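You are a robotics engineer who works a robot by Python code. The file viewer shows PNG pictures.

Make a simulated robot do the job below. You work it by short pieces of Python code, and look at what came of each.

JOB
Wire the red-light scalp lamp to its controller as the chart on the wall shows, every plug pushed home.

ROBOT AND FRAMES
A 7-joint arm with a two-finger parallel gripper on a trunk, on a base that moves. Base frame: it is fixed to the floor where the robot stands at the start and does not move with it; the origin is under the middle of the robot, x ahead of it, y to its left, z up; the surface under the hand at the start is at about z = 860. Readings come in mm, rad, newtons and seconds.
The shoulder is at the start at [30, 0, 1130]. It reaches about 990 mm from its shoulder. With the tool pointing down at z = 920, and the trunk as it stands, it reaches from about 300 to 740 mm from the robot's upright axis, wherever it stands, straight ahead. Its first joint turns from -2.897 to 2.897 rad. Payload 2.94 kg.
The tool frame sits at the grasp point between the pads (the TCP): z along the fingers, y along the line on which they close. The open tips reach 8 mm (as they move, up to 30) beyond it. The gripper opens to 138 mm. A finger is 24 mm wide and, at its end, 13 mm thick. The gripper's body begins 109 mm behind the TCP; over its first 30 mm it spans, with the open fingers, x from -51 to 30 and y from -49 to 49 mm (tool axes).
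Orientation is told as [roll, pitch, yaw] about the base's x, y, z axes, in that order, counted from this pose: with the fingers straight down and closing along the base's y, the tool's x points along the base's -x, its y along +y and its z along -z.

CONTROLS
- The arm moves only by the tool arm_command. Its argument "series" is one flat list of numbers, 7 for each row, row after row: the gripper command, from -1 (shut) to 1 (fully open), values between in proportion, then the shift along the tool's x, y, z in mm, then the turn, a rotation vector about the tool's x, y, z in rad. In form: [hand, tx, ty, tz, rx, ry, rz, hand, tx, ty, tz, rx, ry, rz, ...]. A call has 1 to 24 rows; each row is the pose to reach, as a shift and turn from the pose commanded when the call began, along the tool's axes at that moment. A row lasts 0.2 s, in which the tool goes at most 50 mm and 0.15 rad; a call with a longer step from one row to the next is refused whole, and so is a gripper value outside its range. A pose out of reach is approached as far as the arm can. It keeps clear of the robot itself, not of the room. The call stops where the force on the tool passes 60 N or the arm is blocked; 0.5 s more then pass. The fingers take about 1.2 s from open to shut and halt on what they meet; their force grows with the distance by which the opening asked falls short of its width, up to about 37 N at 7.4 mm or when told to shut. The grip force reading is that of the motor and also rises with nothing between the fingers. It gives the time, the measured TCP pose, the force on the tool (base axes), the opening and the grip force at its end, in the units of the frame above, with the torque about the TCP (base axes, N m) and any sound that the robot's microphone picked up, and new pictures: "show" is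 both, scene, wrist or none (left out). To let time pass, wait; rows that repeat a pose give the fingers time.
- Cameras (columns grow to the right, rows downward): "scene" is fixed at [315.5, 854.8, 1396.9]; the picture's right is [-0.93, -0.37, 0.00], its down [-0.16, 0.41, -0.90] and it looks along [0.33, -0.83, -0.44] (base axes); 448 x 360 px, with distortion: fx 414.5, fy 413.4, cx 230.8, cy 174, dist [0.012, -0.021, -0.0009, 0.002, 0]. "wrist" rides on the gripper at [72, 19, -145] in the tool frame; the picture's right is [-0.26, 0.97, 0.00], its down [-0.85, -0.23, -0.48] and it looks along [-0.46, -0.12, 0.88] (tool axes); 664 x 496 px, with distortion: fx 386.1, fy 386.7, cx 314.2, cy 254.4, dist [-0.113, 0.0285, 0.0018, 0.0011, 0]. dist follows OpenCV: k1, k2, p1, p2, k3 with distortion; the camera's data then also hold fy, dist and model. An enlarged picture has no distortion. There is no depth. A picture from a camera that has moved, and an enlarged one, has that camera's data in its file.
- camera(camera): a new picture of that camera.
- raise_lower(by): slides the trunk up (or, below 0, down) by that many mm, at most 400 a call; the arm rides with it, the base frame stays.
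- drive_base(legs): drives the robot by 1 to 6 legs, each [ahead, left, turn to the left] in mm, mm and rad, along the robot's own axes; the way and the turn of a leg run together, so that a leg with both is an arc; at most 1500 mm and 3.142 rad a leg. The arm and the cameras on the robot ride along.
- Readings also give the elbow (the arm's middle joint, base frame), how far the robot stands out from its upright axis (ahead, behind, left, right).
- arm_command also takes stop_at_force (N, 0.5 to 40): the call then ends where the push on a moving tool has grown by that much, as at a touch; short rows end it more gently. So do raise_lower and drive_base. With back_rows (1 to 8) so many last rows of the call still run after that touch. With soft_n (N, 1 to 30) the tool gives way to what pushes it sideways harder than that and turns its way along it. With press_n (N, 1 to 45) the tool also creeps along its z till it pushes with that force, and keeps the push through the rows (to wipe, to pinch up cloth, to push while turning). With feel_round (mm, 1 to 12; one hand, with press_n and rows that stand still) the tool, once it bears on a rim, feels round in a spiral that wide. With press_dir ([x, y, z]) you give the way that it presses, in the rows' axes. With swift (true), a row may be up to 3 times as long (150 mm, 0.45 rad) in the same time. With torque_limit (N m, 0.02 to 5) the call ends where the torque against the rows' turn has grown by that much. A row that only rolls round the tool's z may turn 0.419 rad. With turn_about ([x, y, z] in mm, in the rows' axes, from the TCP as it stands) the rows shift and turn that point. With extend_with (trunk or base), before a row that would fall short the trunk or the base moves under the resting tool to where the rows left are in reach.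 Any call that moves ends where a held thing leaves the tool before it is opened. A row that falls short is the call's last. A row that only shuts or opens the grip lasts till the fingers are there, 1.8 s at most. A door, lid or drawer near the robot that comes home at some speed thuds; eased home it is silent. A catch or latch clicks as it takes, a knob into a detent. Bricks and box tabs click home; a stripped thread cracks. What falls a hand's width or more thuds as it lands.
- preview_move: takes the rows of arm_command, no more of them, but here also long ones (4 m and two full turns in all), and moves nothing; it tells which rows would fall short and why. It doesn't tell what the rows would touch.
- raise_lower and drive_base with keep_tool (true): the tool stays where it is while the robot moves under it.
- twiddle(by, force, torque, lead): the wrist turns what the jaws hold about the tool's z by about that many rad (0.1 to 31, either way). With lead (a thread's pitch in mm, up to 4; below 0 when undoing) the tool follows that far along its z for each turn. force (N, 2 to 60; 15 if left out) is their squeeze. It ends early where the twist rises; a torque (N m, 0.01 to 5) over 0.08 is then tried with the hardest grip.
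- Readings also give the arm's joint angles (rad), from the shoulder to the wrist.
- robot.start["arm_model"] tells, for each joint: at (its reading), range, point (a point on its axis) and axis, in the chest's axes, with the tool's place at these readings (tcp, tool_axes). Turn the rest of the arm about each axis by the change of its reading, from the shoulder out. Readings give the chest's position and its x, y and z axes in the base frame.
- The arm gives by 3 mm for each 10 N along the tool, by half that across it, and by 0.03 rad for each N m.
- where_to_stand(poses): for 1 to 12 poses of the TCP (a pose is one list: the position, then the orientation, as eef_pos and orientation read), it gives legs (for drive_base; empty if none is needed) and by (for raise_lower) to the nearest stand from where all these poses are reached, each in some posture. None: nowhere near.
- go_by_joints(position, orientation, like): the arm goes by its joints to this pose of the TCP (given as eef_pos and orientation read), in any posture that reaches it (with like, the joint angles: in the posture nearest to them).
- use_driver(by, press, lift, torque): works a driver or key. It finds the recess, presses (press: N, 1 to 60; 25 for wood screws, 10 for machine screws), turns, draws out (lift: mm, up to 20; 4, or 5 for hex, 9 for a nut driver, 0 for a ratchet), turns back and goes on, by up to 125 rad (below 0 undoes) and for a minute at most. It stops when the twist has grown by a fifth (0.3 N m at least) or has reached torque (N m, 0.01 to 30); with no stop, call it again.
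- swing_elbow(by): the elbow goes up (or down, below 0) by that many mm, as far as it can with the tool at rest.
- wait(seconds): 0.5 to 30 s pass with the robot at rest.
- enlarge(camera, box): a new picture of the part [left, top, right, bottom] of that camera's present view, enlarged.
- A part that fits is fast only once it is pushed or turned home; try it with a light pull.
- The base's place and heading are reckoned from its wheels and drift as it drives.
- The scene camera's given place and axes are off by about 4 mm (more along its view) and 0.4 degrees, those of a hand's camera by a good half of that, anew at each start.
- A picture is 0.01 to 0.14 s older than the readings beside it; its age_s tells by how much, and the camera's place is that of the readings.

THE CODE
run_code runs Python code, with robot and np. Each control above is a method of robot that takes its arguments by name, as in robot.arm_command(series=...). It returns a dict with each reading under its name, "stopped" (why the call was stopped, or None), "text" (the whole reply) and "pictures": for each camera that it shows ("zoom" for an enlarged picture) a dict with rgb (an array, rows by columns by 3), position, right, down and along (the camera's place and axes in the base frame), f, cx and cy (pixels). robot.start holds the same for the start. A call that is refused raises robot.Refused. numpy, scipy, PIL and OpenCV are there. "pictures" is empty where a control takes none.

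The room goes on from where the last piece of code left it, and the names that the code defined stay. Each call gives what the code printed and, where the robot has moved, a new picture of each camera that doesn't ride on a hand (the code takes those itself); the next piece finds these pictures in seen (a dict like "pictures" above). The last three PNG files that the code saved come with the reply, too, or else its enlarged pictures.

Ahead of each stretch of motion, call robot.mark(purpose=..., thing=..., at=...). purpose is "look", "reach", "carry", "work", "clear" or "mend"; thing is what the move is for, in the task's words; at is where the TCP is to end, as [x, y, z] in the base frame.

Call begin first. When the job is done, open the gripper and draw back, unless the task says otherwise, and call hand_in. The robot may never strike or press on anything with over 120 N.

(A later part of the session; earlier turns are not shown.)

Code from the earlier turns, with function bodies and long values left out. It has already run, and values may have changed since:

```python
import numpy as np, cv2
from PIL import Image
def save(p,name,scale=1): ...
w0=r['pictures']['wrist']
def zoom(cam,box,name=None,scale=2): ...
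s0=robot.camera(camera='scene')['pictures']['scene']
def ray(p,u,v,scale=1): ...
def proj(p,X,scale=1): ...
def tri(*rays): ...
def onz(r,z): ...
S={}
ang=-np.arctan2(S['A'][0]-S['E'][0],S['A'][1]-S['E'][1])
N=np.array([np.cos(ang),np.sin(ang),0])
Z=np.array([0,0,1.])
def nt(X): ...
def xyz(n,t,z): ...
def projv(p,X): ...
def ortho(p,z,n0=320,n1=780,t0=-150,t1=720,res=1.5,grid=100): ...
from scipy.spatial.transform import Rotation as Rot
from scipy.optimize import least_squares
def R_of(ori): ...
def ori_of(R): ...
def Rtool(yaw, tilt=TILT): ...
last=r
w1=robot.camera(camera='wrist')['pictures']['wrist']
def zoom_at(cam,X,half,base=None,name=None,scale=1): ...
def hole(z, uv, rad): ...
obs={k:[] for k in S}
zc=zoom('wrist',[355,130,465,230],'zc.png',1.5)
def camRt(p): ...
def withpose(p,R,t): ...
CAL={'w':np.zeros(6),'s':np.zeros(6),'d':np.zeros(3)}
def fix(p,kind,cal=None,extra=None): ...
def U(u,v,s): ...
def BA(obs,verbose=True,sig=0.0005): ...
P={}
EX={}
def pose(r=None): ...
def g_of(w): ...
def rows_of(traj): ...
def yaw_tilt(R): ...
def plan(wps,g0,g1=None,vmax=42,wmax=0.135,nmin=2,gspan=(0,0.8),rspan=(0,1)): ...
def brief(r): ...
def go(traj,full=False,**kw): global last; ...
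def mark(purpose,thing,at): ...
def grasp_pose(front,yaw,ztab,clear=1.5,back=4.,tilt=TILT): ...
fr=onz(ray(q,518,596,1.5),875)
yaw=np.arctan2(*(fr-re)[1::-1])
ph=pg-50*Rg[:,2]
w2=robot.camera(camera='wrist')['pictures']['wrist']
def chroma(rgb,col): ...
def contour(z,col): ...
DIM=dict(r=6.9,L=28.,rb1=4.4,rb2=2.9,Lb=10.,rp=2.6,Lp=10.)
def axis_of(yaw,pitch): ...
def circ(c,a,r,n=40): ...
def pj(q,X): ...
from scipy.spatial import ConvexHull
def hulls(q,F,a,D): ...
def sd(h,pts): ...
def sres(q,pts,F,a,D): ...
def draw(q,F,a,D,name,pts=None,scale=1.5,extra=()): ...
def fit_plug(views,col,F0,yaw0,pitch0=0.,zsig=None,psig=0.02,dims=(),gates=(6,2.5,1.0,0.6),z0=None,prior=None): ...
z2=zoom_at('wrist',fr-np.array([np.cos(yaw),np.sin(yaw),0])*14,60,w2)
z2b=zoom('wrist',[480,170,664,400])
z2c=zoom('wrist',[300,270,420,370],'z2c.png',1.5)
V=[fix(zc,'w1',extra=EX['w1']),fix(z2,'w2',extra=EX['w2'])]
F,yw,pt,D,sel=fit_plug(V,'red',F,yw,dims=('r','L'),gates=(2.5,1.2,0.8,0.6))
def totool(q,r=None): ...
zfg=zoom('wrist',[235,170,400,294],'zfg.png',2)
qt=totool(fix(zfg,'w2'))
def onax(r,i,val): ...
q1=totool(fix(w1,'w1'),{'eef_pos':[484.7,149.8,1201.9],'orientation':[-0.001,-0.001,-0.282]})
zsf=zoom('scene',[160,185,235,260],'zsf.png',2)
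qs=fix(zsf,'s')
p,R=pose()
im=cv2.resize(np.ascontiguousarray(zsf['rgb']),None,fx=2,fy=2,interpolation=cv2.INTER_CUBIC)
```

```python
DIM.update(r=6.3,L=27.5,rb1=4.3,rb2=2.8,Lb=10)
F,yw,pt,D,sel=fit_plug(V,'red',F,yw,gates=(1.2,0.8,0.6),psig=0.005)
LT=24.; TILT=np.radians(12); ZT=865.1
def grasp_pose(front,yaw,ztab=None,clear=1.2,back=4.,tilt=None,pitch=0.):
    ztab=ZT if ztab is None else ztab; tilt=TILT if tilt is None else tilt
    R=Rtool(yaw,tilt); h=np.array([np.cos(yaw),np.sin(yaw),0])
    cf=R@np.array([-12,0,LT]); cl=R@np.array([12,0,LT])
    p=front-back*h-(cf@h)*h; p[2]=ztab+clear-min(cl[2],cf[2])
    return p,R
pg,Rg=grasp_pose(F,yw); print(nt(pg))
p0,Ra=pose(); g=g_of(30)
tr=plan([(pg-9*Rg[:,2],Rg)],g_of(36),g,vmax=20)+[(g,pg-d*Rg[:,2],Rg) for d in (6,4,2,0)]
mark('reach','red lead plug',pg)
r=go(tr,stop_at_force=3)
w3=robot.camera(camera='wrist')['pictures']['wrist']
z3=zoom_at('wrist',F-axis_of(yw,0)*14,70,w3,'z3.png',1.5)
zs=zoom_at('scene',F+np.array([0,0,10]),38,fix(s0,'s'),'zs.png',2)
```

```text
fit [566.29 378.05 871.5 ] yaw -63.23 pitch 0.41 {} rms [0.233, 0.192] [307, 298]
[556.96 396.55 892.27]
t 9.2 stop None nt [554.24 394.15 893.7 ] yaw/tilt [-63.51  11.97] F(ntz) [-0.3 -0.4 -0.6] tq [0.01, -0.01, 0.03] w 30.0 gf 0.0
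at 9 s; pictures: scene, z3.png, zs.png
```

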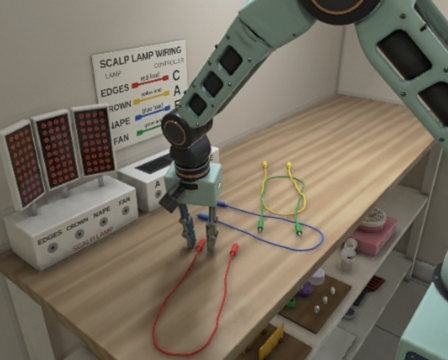

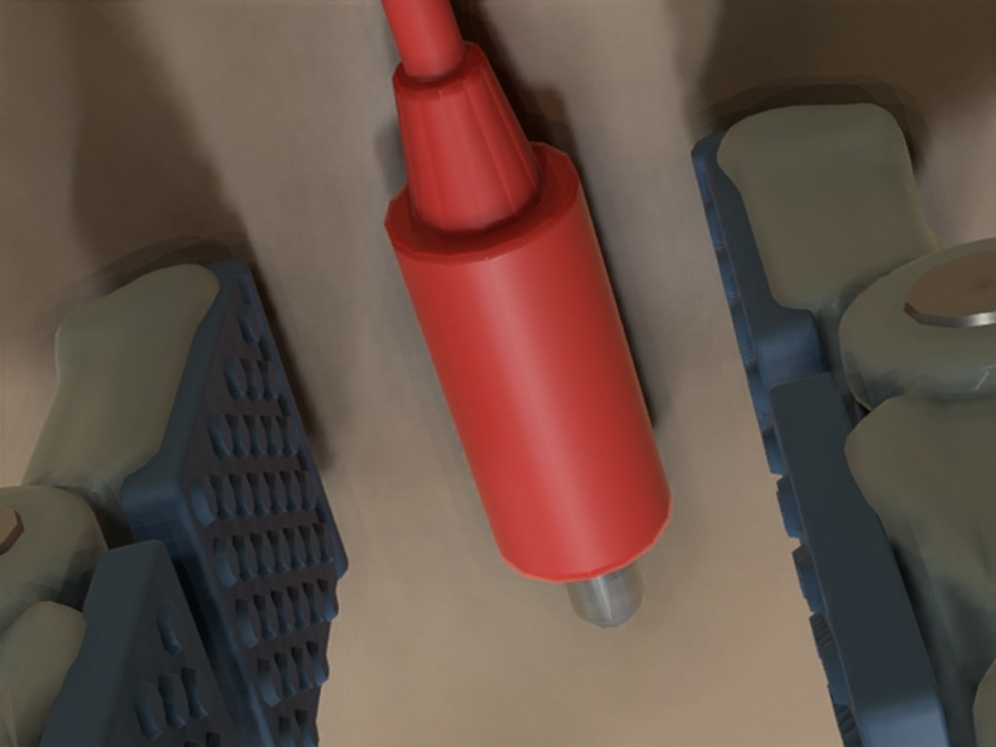

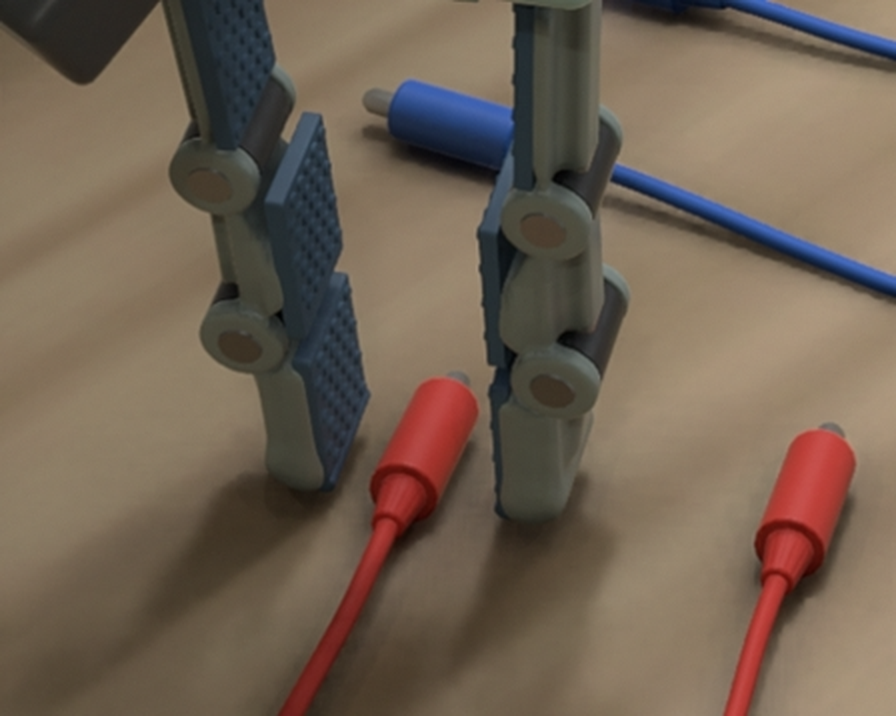

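```python
print('hover aim',nt(ph),'grasp aim',nt(pg))
print(last['text'])
q=fix(z3,'w3')
F3,yw3,pt3,D,sel=fit_plug([q],'red',F,yw,zsig=0.3,psig=0.005)
F4,yw4,pt4,D,sel=fit_plug([q,V[0]],'red',F,yw,psig=0.005)
p,R=pose(); print('plug front in tool',R.T@(F3-p),R.T@axis_of(yw3,pt3))
_=draw(q,F3,axis_of(yw3,pt3),D,'f2.png',sel[0])
qt=totool(q)
print(onax(ray(qt,246,262,1.5),0,12),onax(ray(qt,692,150,1.5),0,12),onax(ray(qt,347,571,1.5),0,-12))
r=robot.camera(camera='wrist'); print(r.keys())
```

```text
hover aim [551.34 411.79 949.88] grasp aim [556.96 396.55 892.27]
time: 9.2
eef_pos: [643.4, 220.4, 893.7]
orientation: [0.002, -0.209, -1.397]
ft_force: [-0.4, -0.3, -0.6]
ft_torque: [0.01, -0.01, 0.03]
width: 30.0
grasp_force: 0.0
joint angles: [-0.625, 0.674, -0.499, 1.827, 0.166, 0.658, 1.215]
elbow: [390.0, 366.3, 1391.0]
joints allow a turn about the tool's z of: [2.443, -5.061]
trunk travel left (down, up): [-350.0, 104.0]
robot x, y, heading: [121.1, 307.2, -0.283]
stands out: [574.0, 283.0, 283.0, 283.0]
chest position: [118.5, 304.0, 1130.4]
chest axes: [[0.9603, -0.2791, 0.0001], [0.2791, 0.9603, 0.0], [-0.0001, 0.0, 1.0]]
fit [567.04 380.1  871.72] yaw -63.33 pitch 0.07 {} rms [0.116] [251]
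fit [567.52 378.45 868.96] yaw -63.08 pitch 0.34 {} rms [0.256, 0.264] [288, 301]
plug front in tool [-13.33   5.14  25.3 ] [-0.98  0.    0.21]
[ 12.   -11.46  23.41] [12.   18.79 22.71] [-12.   -11.69  23.47]
dict_keys(['stopped', 'text', 'taken', 'pictures'])
at 9 s; pictures: f2.png
```

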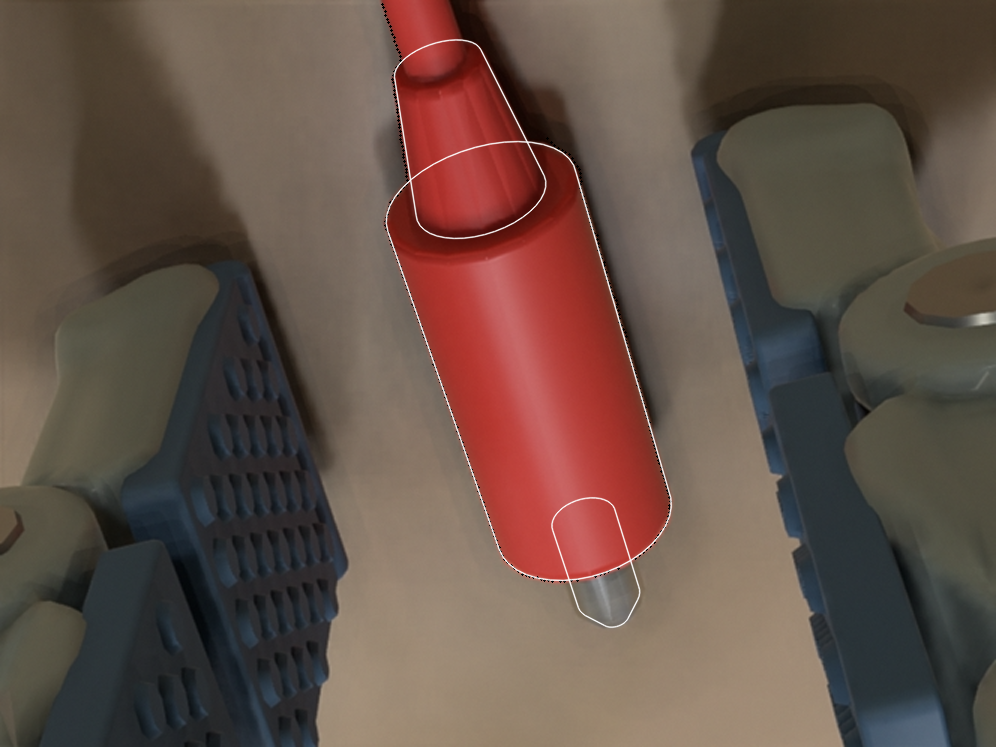

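```python
def camintool(pic,r):
    p,R=pose(r); Rc,t=camRt(pic); return R.T@(t-p),R.T@Rc
print(camintool(w0,robot.start)); 
print(camintool(w1,{'eef_pos':[484.7,149.8,1201.9],'orientation':[-0.001,-0.001,-0.282]}))
print(camintool(w2,{'eef_pos':[646.5, 240.4, 950.0],'orientation':[-0.003, -0.261, -1.385]}))
print(camintool(z2,{'eef_pos':[646.5, 240.4, 950.0],'orientation':[-0.003, -0.261, -1.385]}))
print(camintool(w3,last)); print(camintool(z3,last)); print(camintool(r['pictures']['wrist'],last))
print(w2['position'],z2['position'],zfg['position'],w3['position'],z3['position'])
```

```text
(array([  69.84,   18.62, -145.69]), array([[-0.26, -0.85, -0.46],
       [ 0.97, -0.23, -0.12],
       [-0.  , -0.48,  0.88]]))
(array([  70.94,   19.55, -147.69]), array([[-0.26, -0.85, -0.46],
       [ 0.96, -0.23, -0.13],
       [ 0.  , -0.47,  0.88]]))
(array([  71.32,   18.42, -144.76]), array([[-0.26, -0.85, -0.46],
       [ 0.96, -0.23, -0.12],
       [-0.  , -0.48,  0.88]]))
(array([  71.32,   18.42, -144.76]), array([[-0.26, -0.85, -0.46],
       [ 0.96, -0.23, -0.12],
       [-0.  , -0.48,  0.88]]))
(array([  71.23,   22.24, -144.17]), array([[-0.26, -0.85, -0.46],
       [ 0.96, -0.23, -0.12],
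       [-0.  , -0.47,  0.88]]))
(array([  71.23,   22.24, -144.17]), array([[-0.26, -0.85, -0.46],
       [ 0.96, -0.23, -0.12],
       [-0.  , -0.47,  0.88]]))
(array([  71.23,   22.24, -144.17]), array([[-0.26, -0.85, -0.46],
       [ 0.96, -0.23, -0.12],
       [-0.  , -0.47,  0.88]]))
[ 645.4  348.3 1071.4] [ 645.4  348.3 1071.4] [ 645.4  348.3 1071.4] [ 647.8  322.3 1020. ] [ 647.8  322.3 1020. ]
at 9 s; pictures: none, as the robot has not moved
```

```python
Rs=[camintool(w0,robot.start)[1],camintool(w1,{'eef_pos':[484.7,149.8,1201.9],'orientation':[-0.001,-0.001,-0.282]})[1],camintool(w2,{'eef_pos':[646.5, 240.4, 950.0],'orientation':[-0.003, -0.261, -1.385]})[1],camintool(w3,last)[1]]
Rm=Rot.from_matrix(np.array(Rs)); RCT=Rm.mean().as_matrix(); print(np.round(RCT,4).tolist()); print((Rm.mean().inv()*Rm).as_rotvec()*1000)
TCT=np.array([72,19,-145.])
def tcp_from_cam(pic):
    Rc,t=camRt(pic); U_,_,Vt=np.linalg.svd(Rc); R=U_@Vt@RCT.T; return t-R@TCT,R
AM=robot.start['arm_model']
def fk(qj,chest,axes):
    M=np.eye(4)
    for a,p_,q0,qq in zip(AM['axis'],AM['point'],AM['at'],qj):
        a=np.array(a)/np.linalg.norm(a); Rj=Rot.from_rotvec(a*(qq-q0)).as_matrix(); Tj=np.eye(4); Tj[:3,:3]=Rj; Tj[:3,3]=p_-Rj@np.array(p_); M=M@Tj
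    C=np.array(axes).T
    return np.array(chest)+C@(M[:3,:3]@AM['tcp']+M[:3,3]), C@M[:3,:3]@np.array(AM['tool_axes']).T
for w in (w0,w1,w2,w3):
    p,R=tcp_from_cam(w); print(nt(p),np.degrees(np.array(yaw_tilt(R))-[ang,0]))
ax=last['chest axes']; ch=[118.5,304,1130.4]
print(nt(fk([-0.511, -0.065, -0.604, 1.768, -0.037, 1.428, -0.087],ch,ax)[0]),nt(fk([-0.759, 0.586, -0.583, 1.812, 0.077, 0.773, 1.314],ch,ax)[0]),nt(fk(last['joint angles'],ch,ax)[0]))
print('cmd steps',nt(ph)-np.array([422.15,281.37,1201.9]),nt(pg)-np.array([551.53,414.21,950.]))
print('cam steps',nt(tcp_from_cam(w2)[0]-tcp_from_cam(w1)[0]),nt(tcp_from_cam(w3)[0]-tcp_from_cam(w2)[0]))
```

```text
[[-0.2626, -0.849, -0.4584], [0.9649, -0.2313, -0.1243], [-0.0005, -0.475, 0.88]]
[[-0.2   1.59 -0.27]
 [ 0.49 -1.51 -0.36]
 [-0.83 -0.32  0.02]
 [ 0.54  0.24  0.61]]
[ 391.2    68.57 1201.91] [16.62  0.09]
[ 423.07  281.7  1204.55] [0.33 0.01]
[551.3  413.19 950.03] [-62.91  15.  ]
[557.58 394.85 893.  ] [-63.52  11.95]
[ 420.73  281.04 1203.28] [549.86 413.34 949.11] [555.68 394.25 893.12]
cmd steps [ 129.19  130.42 -252.02] [  5.43 -17.66 -57.73]
cam steps [ 128.24  131.49 -254.52] [  6.28 -18.34 -57.03]
at 9 s; pictures: none, as the robot has not moved
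```

```python
RCTc=RCT@Rot.from_rotvec(CAL['w'][3:]).as_matrix(); TCTc=np.array([72.3,17.9,-145.7])
def intool(z): return withpose(z,RCTc,TCTc)
for zz,uvs,s in ((zfg,[(319,331),(921,173),(438,678)],2),(z3,[(246,262),(692,150),(347,571)],1.5)):
    qt=intool(zz); print([onax(ray(qt,*uv,s),0,x) for uv,x in zip(uvs,(12,12,-12))])
def rel(steps,**kw):
    """steps: list of (g, shift in base axes, rotvec in base axes), from the commanded pose"""
    p0,R=pose()
    return go([(g,p0+np.array(d),Rot.from_rotvec(rv).as_matrix()@R) for g,d,rv in steps],**kw)
p,R=pose(); h=axis_of(yw,0)
d=1.5*R[:,1]-2.3*h-2.0*Z
mark('reach','red lead plug',p+d)
O=np.zeros(3)
r=rel([(g_of(24),d,O),(-1,d,O),(-1,d,O)])
w4=robot.camera(camera='wrist')['pictures']['wrist']; save(w4,'w4.png',1.5)
HB=[255,150,395,255]
z4=zoom('wrist',HB,'z4.png',1.5)
zs=zoom_at('scene',F+np.array([0,0,10]),38,fix(s0,'s'),'zs.png',2)
```

```text
[array([ 12.  , -18.12,  23.08]), array([12.  , 18.18, 23.41]), array([-12.  , -18.17,  23.06])]
[array([ 12.  , -15.09,  22.69]), array([12.  , 15.15, 22.05]), array([-12.  , -15.32,  22.76])]
t 10.3 stop None nt [556.17 397.86 891.9 ] yaw/tilt [-63.5   11.97] F(ntz) [1.14 0.02 2.  ] tq [-0.04, -0.04, -0.02] w 12.7 gf 36.6
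at 10 s; pictures: scene, w4.png, z4.png, zs.png
```

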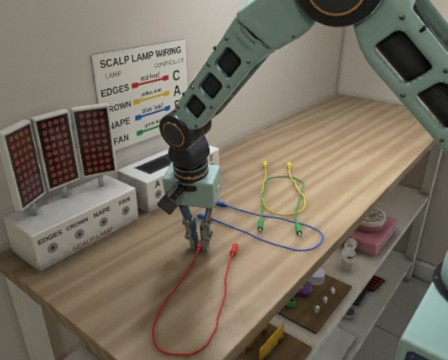

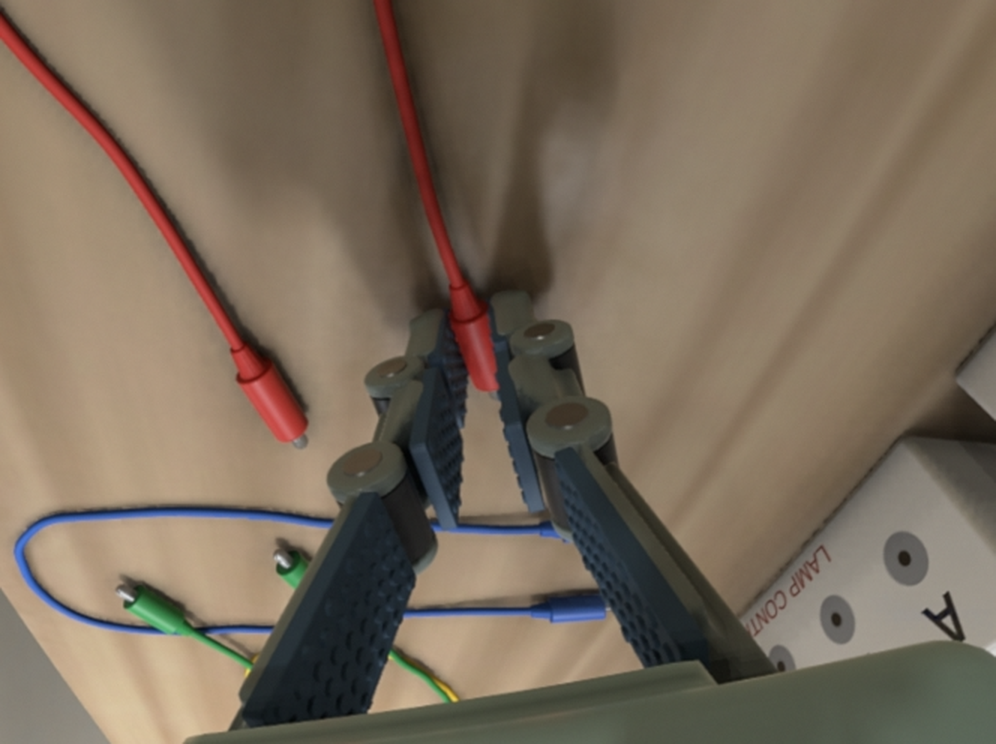

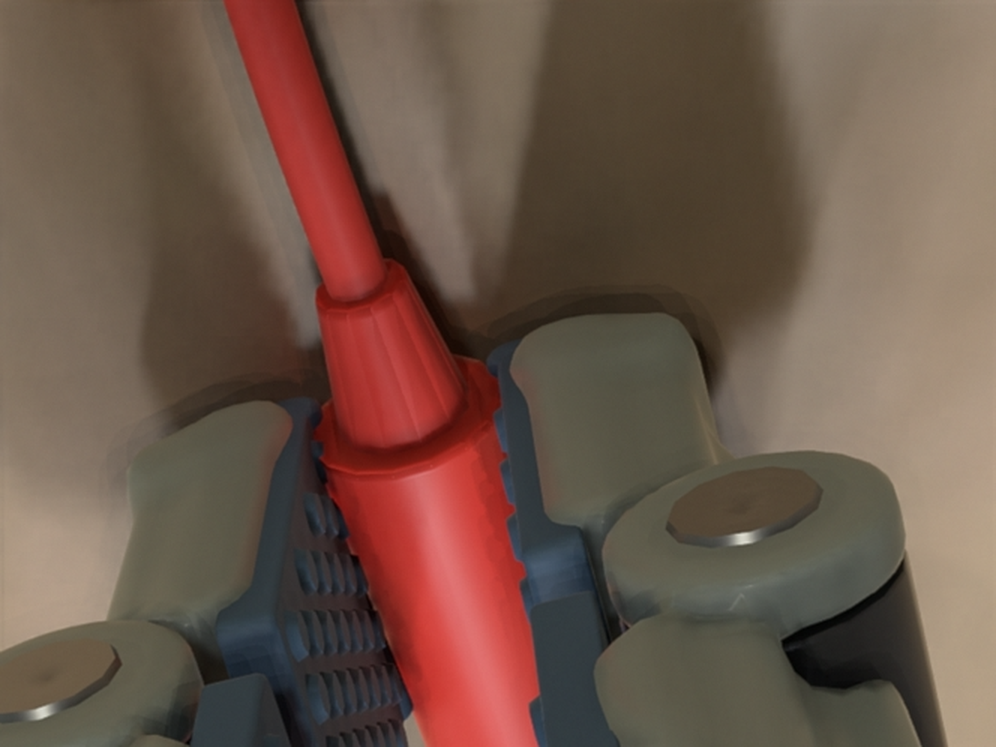

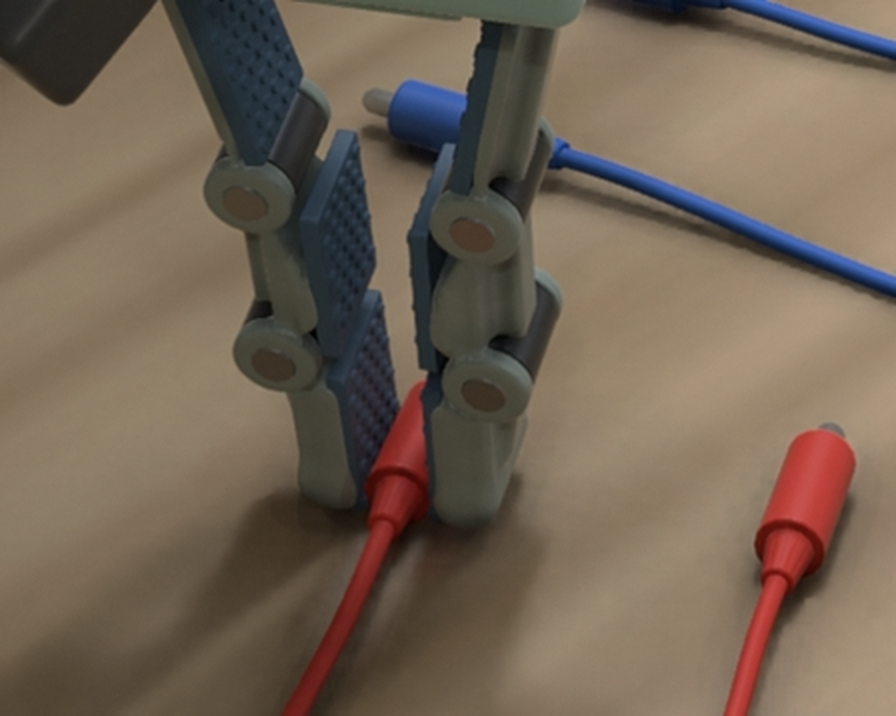

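```python
HB=[262,178,382,268]
z4=zoom('wrist',HB)
def hand_fit(z,col,x0=(-16,22.5,None),zsig=0.7,psig=0.02,name='hand.png',tilt=None):
    tilt=TILT if tilt is None else tilt
    q=intool(z); c=contour(z,col)
    rgb=cv2.GaussianBlur(np.asarray(z['rgb']).astype(np.float32),(0,0),1.0)
    fingerish=((rgb[...,2]>rgb[...,0]-3)&(chroma(z['rgb'],col)<0.8)).astype(np.uint8)
    x=np.array([x0[0],x0[1],tilt if x0[2] is None else x0[2],0,0.]); xp=x.copy()
    def un(x): return np.array([x[0],x[3],x[1]]),np.array([-np.cos(x[2])*np.cos(x[4]),np.sin(x[4]),np.sin(x[2])*np.cos(x[4])])
    # keep only contour points that are not next to the pads
    near=cv2.dilate(cv2.morphologyEx(fingerish,cv2.MORPH_OPEN,np.ones((5,5),np.uint8)),np.ones((17,17),np.uint8))
    c=c[near[np.round(c[:,1]).astype(int),np.round(c[:,0]).astype(int)]==0]
    for gate in (3,1.5,0.8,0.5):
        s=c[np.abs(sres(q,c,*un(x),DIM))<gate]; s=s[::max(1,len(s)//300)]
        def f(x):
            rho=sres(q,s,*un(x),DIM)/0.12*np.sqrt(25/max(len(s),25)); k=gate*0.5
            rho=np.sign(rho)*k*np.sqrt(2*(np.sqrt(1+(rho/k)**2)-1))
            return np.r_[rho,(x[1]-xp[1])/zsig,(x[2]-xp[2])/psig,x[3]/0.5,x[4]/0.02]
        x=least_squares(f,x,x_scale=[1,1,.05,1,.05],max_nfev=25).x
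    Ft,at=un(x); print('in hand',Ft,'pitch',np.degrees(x[2]),'yaw',np.degrees(x[4]),'rms',np.sqrt(np.mean(sres(q,s,Ft,at,DIM)**2)),len(s))
    draw(q,Ft,at,DIM,name,s)
    return Ft,at
pc,Rc_=tcp_from_cam(w4); pf,_=fk(last['joint angles'],last['chest position'],last['chest axes']); print(nt(pc),nt(pf),nt(last['eef_pos']))
print('expected in tool',Rc_.T@(F-(pc+pose()[0])/2))
Ft,at=hand_fit(z4,'red',(-15,23.3,None))
qt=intool(z4)
zq=zoom('wrist',[255,150,395,255]); qt=intool(zq)
print(onax(ray(qt,316,399,1.5),0,12),onax(ray(qt,487,357,1.5),0,12))
```

```text
[557.39 397.71 892.08] [556.89 396.76 891.75] [556.17 397.86 891.9 ]
expected in tool [-17.16  -0.41  24.6 ]
in hand [-15.44   0.57  22.26] pitch 10.397900908202303 yaw 1.2949752446386167 rms 0.22795186560944522 367
[12.   -5.8  21.31] [12.    5.77 20.9 ]
at 10 s; pictures: hand.png
```

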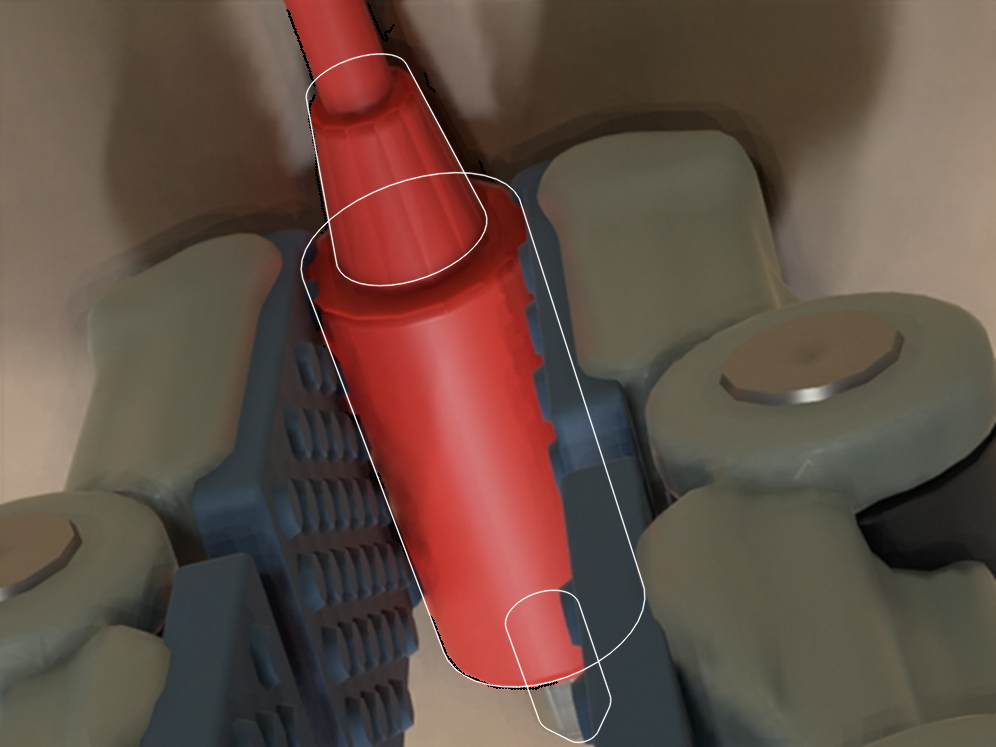

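```python
def hole2(z,uv,rad,rpx):
    """dark hole centre by half-level threshold against the grey ring; rpx: expected hole radius"""
    g=cv2.GaussianBlur(np.asarray(z['rgb']).astype(np.float32).mean(2),(0,0),max(0.7,rpx*0.12)); H,W=g.shape
    yy,xx=np.mgrid[:H,:W]; gs=cv2.GaussianBlur(g,(0,0),rpx*0.35)
    m=(xx-uv[0])**2+(yy-uv[1])**2<rad**2
    if not m.any(): return None
    v0,u0=divmod(np.argmin(np.where(m,gs,999)),W)
    rr=np.hypot(xx-u0,yy-v0); ring=np.median(g[(rr>1.5*rpx)&(rr<1.9*rpx)]); lo=gs[v0,u0]
    if ring-lo<15: return None
    n,lab=cv2.connectedComponents((g<(lo+ring)/2).astype(np.uint8)); mk=lab==lab[v0,u0]
    if lab[v0,u0]==0: return None
    a=mk.sum(); c=np.array([xx[mk].mean(),yy[mk].mean()])
    ev=np.linalg.eigvalsh(np.cov(np.c_[xx[mk],yy[mk]].T)) if a>5 else [0,0]
    fill=a/(4*np.pi*np.sqrt(max(ev[0]*ev[1],1e-9)))
    return c,a/(np.pi*rpx**2),fill
def see_sockets(tag,keys,base,kind=None,add=True,half=56):
    out={}; qb=fix(base,tag); ims=[]
    for k in keys:
        u,v=proj(qb,P[k]); H,W=base['rgb'].shape[:2]
        if not(8<u<W-8 and 8<v<H-8): continue
        hh=half*H/W; u=np.clip(u,half,W-half); v=np.clip(v,hh,H-hh)
        z=zoom('wrist',[int(u-half),int(v-hh),int(u+half),int(v+hh)]); q=fix(z,tag)
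        dv=P[k]-q['position']; s=q['f']/(dv@q['along']); cosv=abs(dv@N)/np.linalg.norm(dv)
        e=proj(q,P[k]); res=hole2(z,e,4.5*s,2.6*s)
        ok=res is not None and 0.7<res[1]/cosv<1.45 and res[2]>0.97
        print(' ',k,'ok' if ok else 'no',None if res is None else (np.round((res[0]-e)/s,2),round(res[1]/cosv,2),round(res[2],3)))
        c=e if res is None else res[0]
        im=np.ascontiguousarray(z['rgb']).copy(); cv2.drawMarker(im,tuple(np.round(c).astype(int)),(0,255,0) if ok else (255,0,0),cv2.MARKER_CROSS,10,1)
        ims.append(cv2.resize(cv2.getRectSubPix(im,(int(30*s),int(30*s)),tuple(map(float,c))),(220,220)))
        if ok:
            out[k]=(z,res[0])
            if add: obs[k]=[o for o in obs[k] if o[0]!=tag]+[(tag,z,res[0])]
    if ims: Image.fromarray(np.hstack(ims)).save('socks.png')
    return out
CK=['E','D','C','B','A']; LK=['FAN','NAPE','CROWN','EDGES']
BOX=np.r_[P['E'][:2],ang+np.radians(1.32),P['FAN'][:2],ang+np.radians(1.3),P['E'][2]]
def socks(b):
    o={}
    for i,k in enumerate(CK): o[k]=np.array([b[0]-50*i*np.sin(b[2]),b[1]+50*i*np.cos(b[2]),b[6]])
    for i,k in enumerate(LK): o[k]=np.array([b[3]-60*i*np.sin(b[5]),b[4]+60*i*np.cos(b[5]),b[6]])
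    return o
def BA(obs,verbose=True):
    global BOX
    keys=[k for k in obs if len(obs[k])>=2 or k in S]; free=[k for k in keys if k not in S]
    views=sorted({o[0] for k in keys for o in obs[k]}-{'s'}); nv=len(views)
    X0=[P[k] if k in P else tri(*[ray(fix(b,a),*c) for a,b,c in obs[k]])[0] for k in free]
    x0=np.concatenate([CAL['w'],CAL['s'],CAL['d'],BOX,np.ravel([EX.get(v,np.zeros(6)) for v in views]),np.ravel(X0)])
    # pre-compute normalised observations and base camera poses
    rec=[];cams={}
    for k in keys:
        for a,b,c in obs[k]:
            if a not in cams:
                R,t=camRt(b); U_,_,Vt=np.linalg.svd(R); cams[a]=(U_@Vt,t)
            rec.append((k,a,(c[0]-b['cx'])/b['f'],(c[1]-b['cy'])/b['f']))
    def f(x,rep=False):
        cal={'w':x[:6],'s':x[6:12],'d':x[12:15]}; box=x[15:22]
        ex={v:x[22+6*i:28+6*i] for i,v in enumerate(views)}
        X=dict(zip(free,x[22+6*nv:].reshape(-1,3))); X.update(socks(box))
        res=[x[:3]/1.8,x[3:6]/0.003,x[6:9]/np.array([3,3,5]),x[9:12]/0.006,x[12:15]/np.array([30,30,0.05]),(x[22:22+6*nv].reshape(-1,6)/np.r_[[1.0]*3,[0.0012]*3]).ravel()]
        cp={}
        for a,(R,t) in cams.items():
            e=cal['s'] if a=='s' else cal['w']+ex[a]
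            t=t+R@e[:3]; R=R@cv2.Rodrigues(np.array(e[3:]))[0]
            if a in('s','w0'):
                d=cal['d']; Q=cv2.Rodrigues(np.array([0,0,d[2]]))[0]; c=np.array([120,305,0.]); t=Q@(t-c)+c+np.array([d[0],d[1],0]); R=Q@R
            cp[a]=(R,t)
        for k,a,u,v in rec:
            R,t=cp[a]; c=(X[k]-t)@R
            e=np.array([c[0]-u*c[2],c[1]-v*c[2]]); s_=np.hypot(0.06 if k in S else 0.5,c[2]*0.0002)
            res.append(e/s_)
            if rep and np.abs(e).max()>2.5*s_: print('  res',k,a,e)
        if rep: return cal,X,ex,box
        return np.concatenate(res)
    sol=least_squares(f,x0,x_scale='jac',loss='soft_l1',f_scale=2.5,max_nfev=15)
    cal,X,ex,BOX=f(sol.x,True); CAL.update(cal); P.update(X); EX.update(ex)
    if verbose:
        print('cost',round(sol.cost,1),'w',cal['w'][:3],np.degrees(cal['w'][3:]),'heads',np.degrees(BOX[[2,5]]-ang),'E',nt(P['E']),'FAN',nt(P['FAN']))
        print({k:np.round(nt(X[k]),1).tolist() for k in free if 'boot' in k}); print({v:np.round(ex[v][:3],1).tolist() for v in views[-4:]})
o=see_sockets('w4',CK+LK,w4)
BA(obs)
q=fix(w4,'w4',extra=EX['w4']); Rq,tq=camRt(q); Rt=Rq@RCTc.T; ptool=tq-Rt@TCTc; print('tool',nt(ptool))
```

```text
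D no None
  C no (array([ 0.4 , -0.87]), np.float64(1.7), np.float64(0.993))
  B no (array([ 0.38, -0.5 ]), np.float64(1.89), np.float64(0.999))
  A no (array([ 0.39, -0.39]), np.float64(1.95), np.float64(0.999))
cost 10.0 w [-0.39 -0.17 -0.97] [ 0.03 -0.12  0.02] heads [1.38 1.33] E [755.88 137.78 904.97] FAN [748.75 437.62 904.97]
{'b1boot': [623.2, 229.1, 871.5], 'b2boot': [607.8, 299.5, 871.7], 'r1boot': [549.7, 412.2, 872.5], 'r2boot': [486.0, 380.0, 871.7]}
{'w0': [-0.1, 0.3, -0.6], 'w1': [-0.2, -0.5, 0.7], 'w2': [0.2, 0.2, -0.4]}
Traceback (most recent call last):
  File "code22", line 82, in <module>
    q=fix(w4,'w4',extra=EX['w4']); Rq,tq=camRt(q); Rt=Rq@RCTc.T; ptool=tq-Rt@TCTc; print('tool',nt(ptool))
                        ~~^^^^^^
KeyError: 'w4'
at 10 s; pictures: socks.png
```

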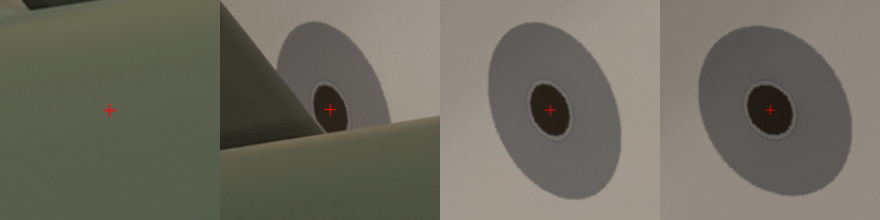

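```python
RH=3.0
def see_sockets(tag,keys,base,add=True,half=56,verbose=True):
    out={}; qb=fix(base,tag); ims=[]
    for k in keys:
        if (P[k]-qb['position'])@qb['along']<50: continue
        dv=P[k]-qb['position']
        if np.hypot(dv@qb['right'],dv@qb['down'])/(dv@qb['along'])>1.2: continue
        u,v=proj(qb,P[k]); H,W=base['rgb'].shape[:2]
        if not(10<u<W-10 and 10<v<H-10): continue
        hh=half*H/W; u=np.clip(u,half,W-half); v=np.clip(v,hh,H-hh)
        z=zoom('wrist',[int(u-half),int(v-hh),int(u+half),int(v+hh)]); q=fix(z,tag)
        s=q['f']/(dv@q['along']); cc=pj(q,circ(P[k],N,RH)); hl=ConvexHull(cc); rmax=np.linalg.norm(cc-cc.mean(0),axis=1).max()
        e=proj(q,P[k]); res=hole2(z,e,5*s,rmax)
        ratio=None if res is None else res[1]*np.pi*rmax**2/hl.volume
        ok=res is not None and 0.78<ratio<1.25 and res[2]>0.995
        if verbose: print(' ',k,'ok' if ok else 'no',None if res is None else (np.round((res[0]-e)/s,2).tolist(),round(float(ratio),2),round(float(res[2]),3)))
        c=e if res is None else res[0]
        im=np.ascontiguousarray(z['rgb']).copy(); cv2.drawMarker(im,tuple(np.round(c).astype(int)),(0,255,0) if ok else (255,0,0),cv2.MARKER_CROSS,10,1)
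        ims.append(cv2.resize(cv2.getRectSubPix(im,(int(30*s),int(30*s)),tuple(map(float,c))),(180,180)))
        if ok:
            out[k]=(z,res[0])
            if add: obs[k]=[o for o in obs[k] if o[0]!=tag]+[(tag,z,res[0])]
    if ims: Image.fromarray(np.hstack(ims)).save('socks.png')
    return out
def tool_world(pic,tag):
    q=fix(pic,tag,extra=EX.get(tag)); Rq,tq=camRt(q); Rt=Rq@RCTc.T; return tq-Rt@TCTc,Rt
o=see_sockets('w4',CK+LK,w4)
BA(obs)
RCTc=RCT@Rot.from_rotvec(CAL['w'][3:]).as_matrix()
for zz,uvs,s in ((zfg,[(319,331),(921,173),(438,678)],2),(z3,[(246,262),(692,150),(347,571)],1.5)):
    qt=intool(zz); print([onax(ray(qt,*uv,s),0,x) for uv,x in zip(uvs,(12,12,-12))])
pt_,Rt=tool_world(w4,'w4'); print('tool',nt(pt_))
print('plug front in tool if on bench',Rt.T@(onz(ray(fix(z4,'w4',extra=EX['w4']),*proj(intool(z4),Ft)),BOX[6]-40+6.3)-pt_))
```

```text
D no None
  C no ([-29.12, -13.05], 58.65, 0.902)
  B ok ([0.06, -0.7], 1.13, 0.999)
  A ok ([0.02, -0.57], 1.12, 0.999)
cost 10.4 w [-0.42 -0.07 -0.93] [ 0.02 -0.12  0.02] heads [1.38 1.32] E [756.11 137.69 904.91] FAN [748.96 437.55 904.91]
{'b1boot': [623.4, 229.0, 871.4], 'b2boot': [608.0, 299.4, 871.6], 'r1boot': [549.9, 412.2, 872.5], 'r2boot': [486.2, 379.9, 871.6]}
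{'w0': [-0.1, 0.2, -0.5], 'w1': [-0.3, -0.6, 0.9], 'w2': [0.4, 0.1, -0.3], 'w4': [-0.2, 0.2, -0.3]}
[array([ 12.  , -18.25,  22.93]), array([12.  , 18.02, 23.3 ]), array([-12.  , -18.31,  22.94])]
[array([ 12.  , -15.23,  22.54]), array([12.  , 14.99, 21.93]), array([-12.  , -15.46,  22.64])]
tool [557.81 398.29 892.53]
plug front in tool if on bench [-17.1    0.24  25.45]
at 10 s; pictures: socks.png
```

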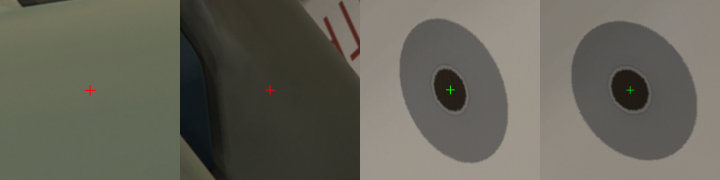

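```python
RH=3.17
ang0=ang; ang=float(BOX[[2,5]].mean()); N=np.array([np.cos(ang),np.sin(ang),0]); T=np.array([-np.sin(ang),np.cos(ang),0])
print({k:nt(P[k]) for k in S})
Ft=np.array([-16.8,0.2,24.8]); at=np.array([-np.cos(TILT),0,np.sin(TILT)])
def pre_pose(k,Ft,at,gap=10.):
    pitch=np.arctan2(at[2],-at[0]); R=Rtool(ang,pitch)
    return P[k]-N*(gap+DIM['Lp'])-R@Ft,R
def smooth_pose(pic):
    pc,Rc_=tcp_from_cam(pic); pe,Re=pose()
    last['eef_pos']=list((pc+pe)/2); last['orientation']=list(ori_of(Rot.from_matrix([Rc_,Re]).mean().as_matrix()))
smooth_pose(w4)
pp,Rp=pre_pose('EDGES',Ft,at); p0,_=pose(); print(nt(p0),nt(pp))
a=nt(p0); b=nt(pp)
tr=plan([xyz(a[0]+2,a[1]+3,a[2]+22),xyz(a[0]+45,a[1]+50,960),xyz(b[0]-35,b[1]-55,955),xyz(b[0]-12,b[1]-5,b[2]+5),(pp,Rp)],-1,vmax=30,wmax=0.12,rspan=(0.08,0.92))
print(len(tr),robot.preview_move(series=rows_of(tr))['text'])
mark('carry','red lead plug to EDGES',pp)
r=go(tr)
w5=robot.camera(camera='wrist')['pictures']['wrist']; save(w5,'w5.png',1.5)
HB=[262,188,382,278]
z5=zoom('wrist',HB,'z5.png',1.5)
zs=zoom_at('scene',P['EDGES']-15*N,38,fix(s0,'s'),'zs.png',2)
```

```text
{'A': array([759.05, 319.82, 904.91]), 'B': array([759.08, 269.82, 904.91]), 'C': array([759.1 , 219.82, 904.91]), 'D': array([759.12, 169.82, 904.91]), 'E': array([759.15, 119.82, 904.91]), 'EDGES': array([759.16, 599.77, 904.91]), 'CROWN': array([759.13, 539.77, 904.91]), 'NAPE': array([759.1 , 479.77, 904.91]), 'FAN': array([759.07, 419.77, 904.91])}
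[566.   384.55 891.99] [718.07 599.57 925.67]
13 every row is in reach
t 13.3 stop None nt [716.48 599.83 923.4 ] yaw/tilt [ 0.17 11.92] F(ntz) [-0.81  0.71 -0.8 ] tq [0.0, 0.01, 0.02] w 12.7 gf 36.4
at 13 s; pictures: scene, w5.png, z5.png, zs.png
```

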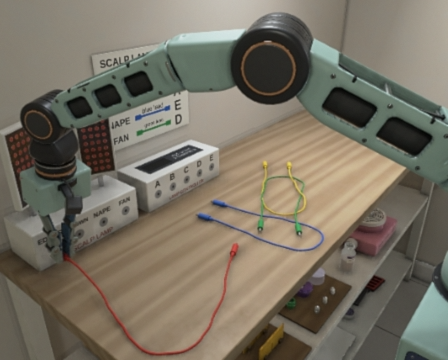

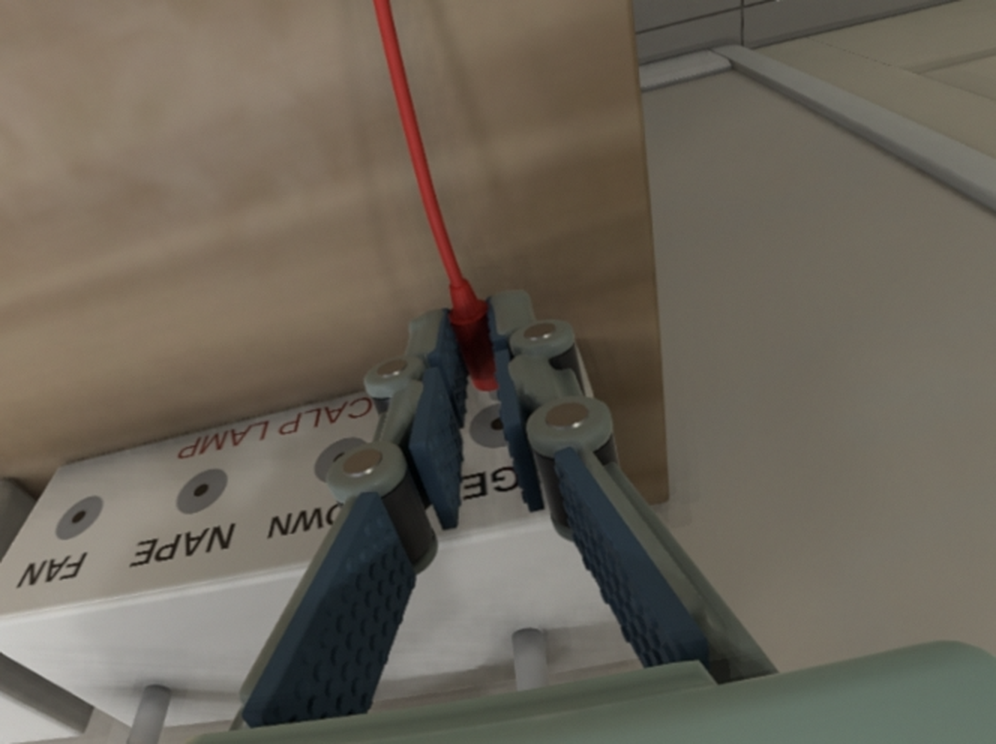

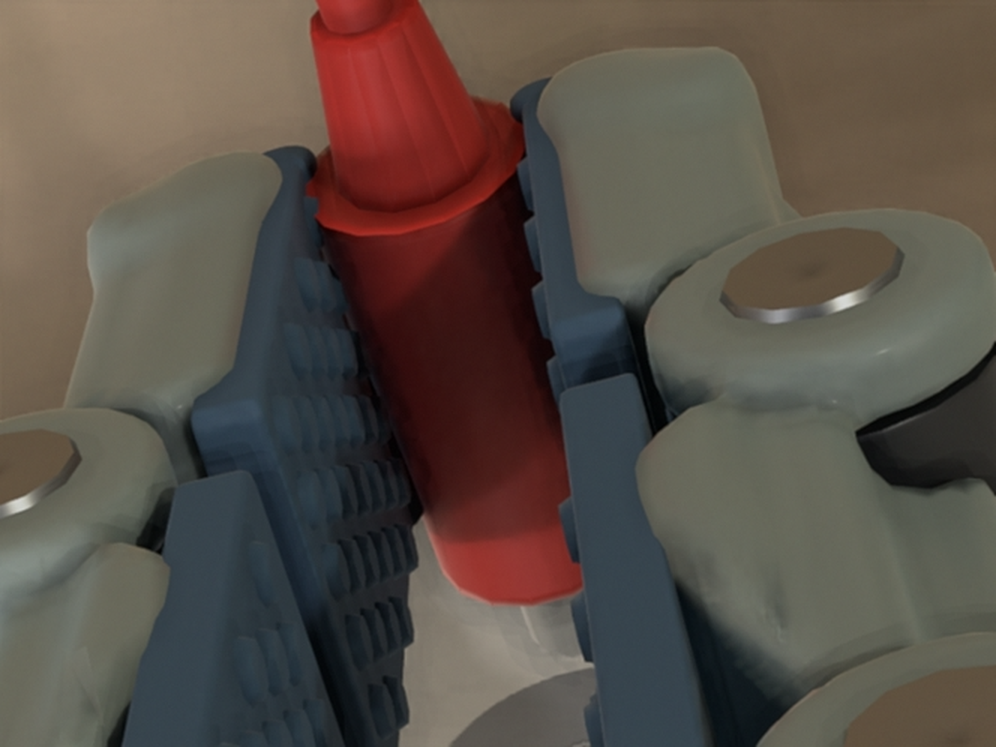

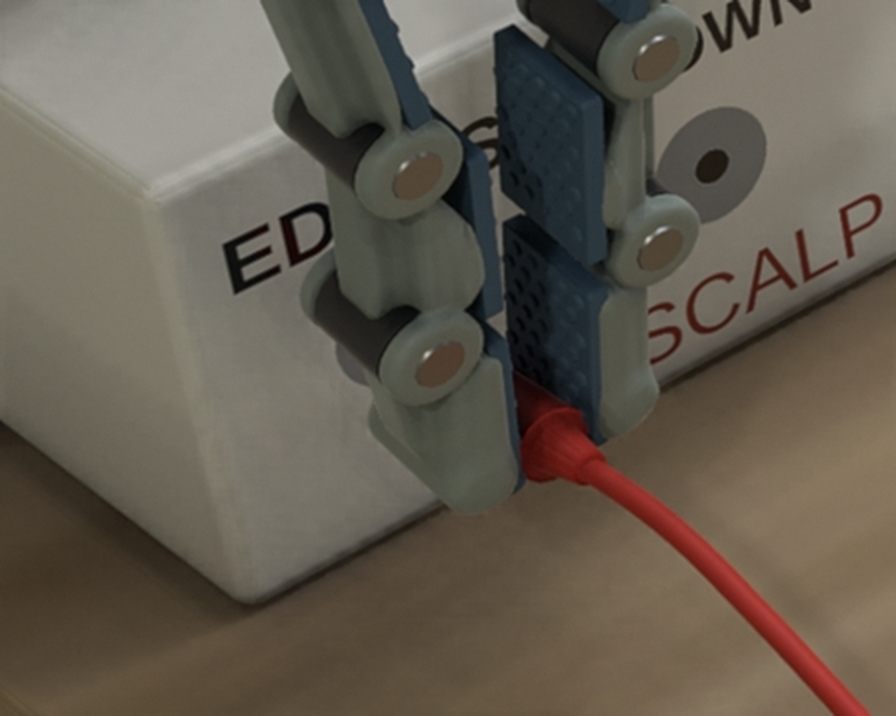

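```python
o=see_sockets('w5',LK,w5)
BA(obs)
pt_,Rt=tool_world(w5,'w5'); print('tool',nt(pt_),np.degrees(np.array(yaw_tilt(Rt))-[ang,0]))
def free_contour(z,col,dil=17):
    c=contour(z,col); rgb=cv2.GaussianBlur(np.asarray(z['rgb']).astype(np.float32),(0,0),1.0)
    fingerish=((rgb[...,2]>rgb[...,0]-3)&(chroma(z['rgb'],col)<0.8)).astype(np.uint8)
    near=cv2.dilate(cv2.morphologyEx(fingerish,cv2.MORPH_OPEN,np.ones((3,3),np.uint8)),np.ones((dil,dil),np.uint8))
    return c[near[np.round(c[:,1]).astype(int),np.round(c[:,0]).astype(int)]==0]
qw=fix(z5,'w5',extra=EX['w5']); qs=fix(zs,'s')
ims=[]
for zt in (22.5,24.8):
    Fx=onax(ray(intool(z5),*proj(intool(z5),Ft)),2,zt)
    Fw=pt_+Rt@Fx; aw=Rt@at; print(Fx,nt(Fw+aw*DIM['Lp']-P['EDGES']))
    cor=[pt_+Rt@np.array([12,y,21.1]) for y in (-5.8,5.8)]
    ims.append(draw(qs,Fw,aw,DIM,None,scale=4,extra=cor+[P['CROWN']])[600:1150,800:1500])
Image.fromarray(np.hstack(ims)).save('f1.png')
_=draw(qw,pt_+Rt@Ft,Rt@at,DIM,'f2.png',extra=[P['EDGES']])
```

```text
FAN ok ([0.17, -0.55], 1.17, 0.999)
  NAPE ok ([-0.02, -0.52], 1.09, 0.999)
  CROWN no ([-1.4, -1.52], 0.42, 0.974)
  EDGES no ([10.97, 9.81], 18.17, 0.545)
cost 10.6 w [-0.26  0.03 -0.89] [ 0.02 -0.13  0.01] heads [ 0.04 -0.  ] E [759.28 119.73 904.74] FAN [759.17 419.66 904.74]
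{'b1boot': [628.8, 214.1, 871.3], 'b2boot': [615.0, 284.9, 871.5], 'r1boot': [559.6, 399.0, 872.3], 'r2boot': [495.1, 368.2, 871.5]}
{'w1': [-0.3, -0.6, 1.0], 'w2': [0.4, -0.0, -0.2], 'w4': [-0.2, 0.2, -0.2], 'w5': [0.1, 0.2, -0.4]}
tool [717.09 601.39 924.45] [ 0.26 11.93]
[-15.6    0.44  22.5 ] [-12.67   2.28   0.91]
[-16.8   0.2  24.8] [-11.02   2.05  -1.09]
at 13 s; pictures: socks.png, f1.png, f2.png
```

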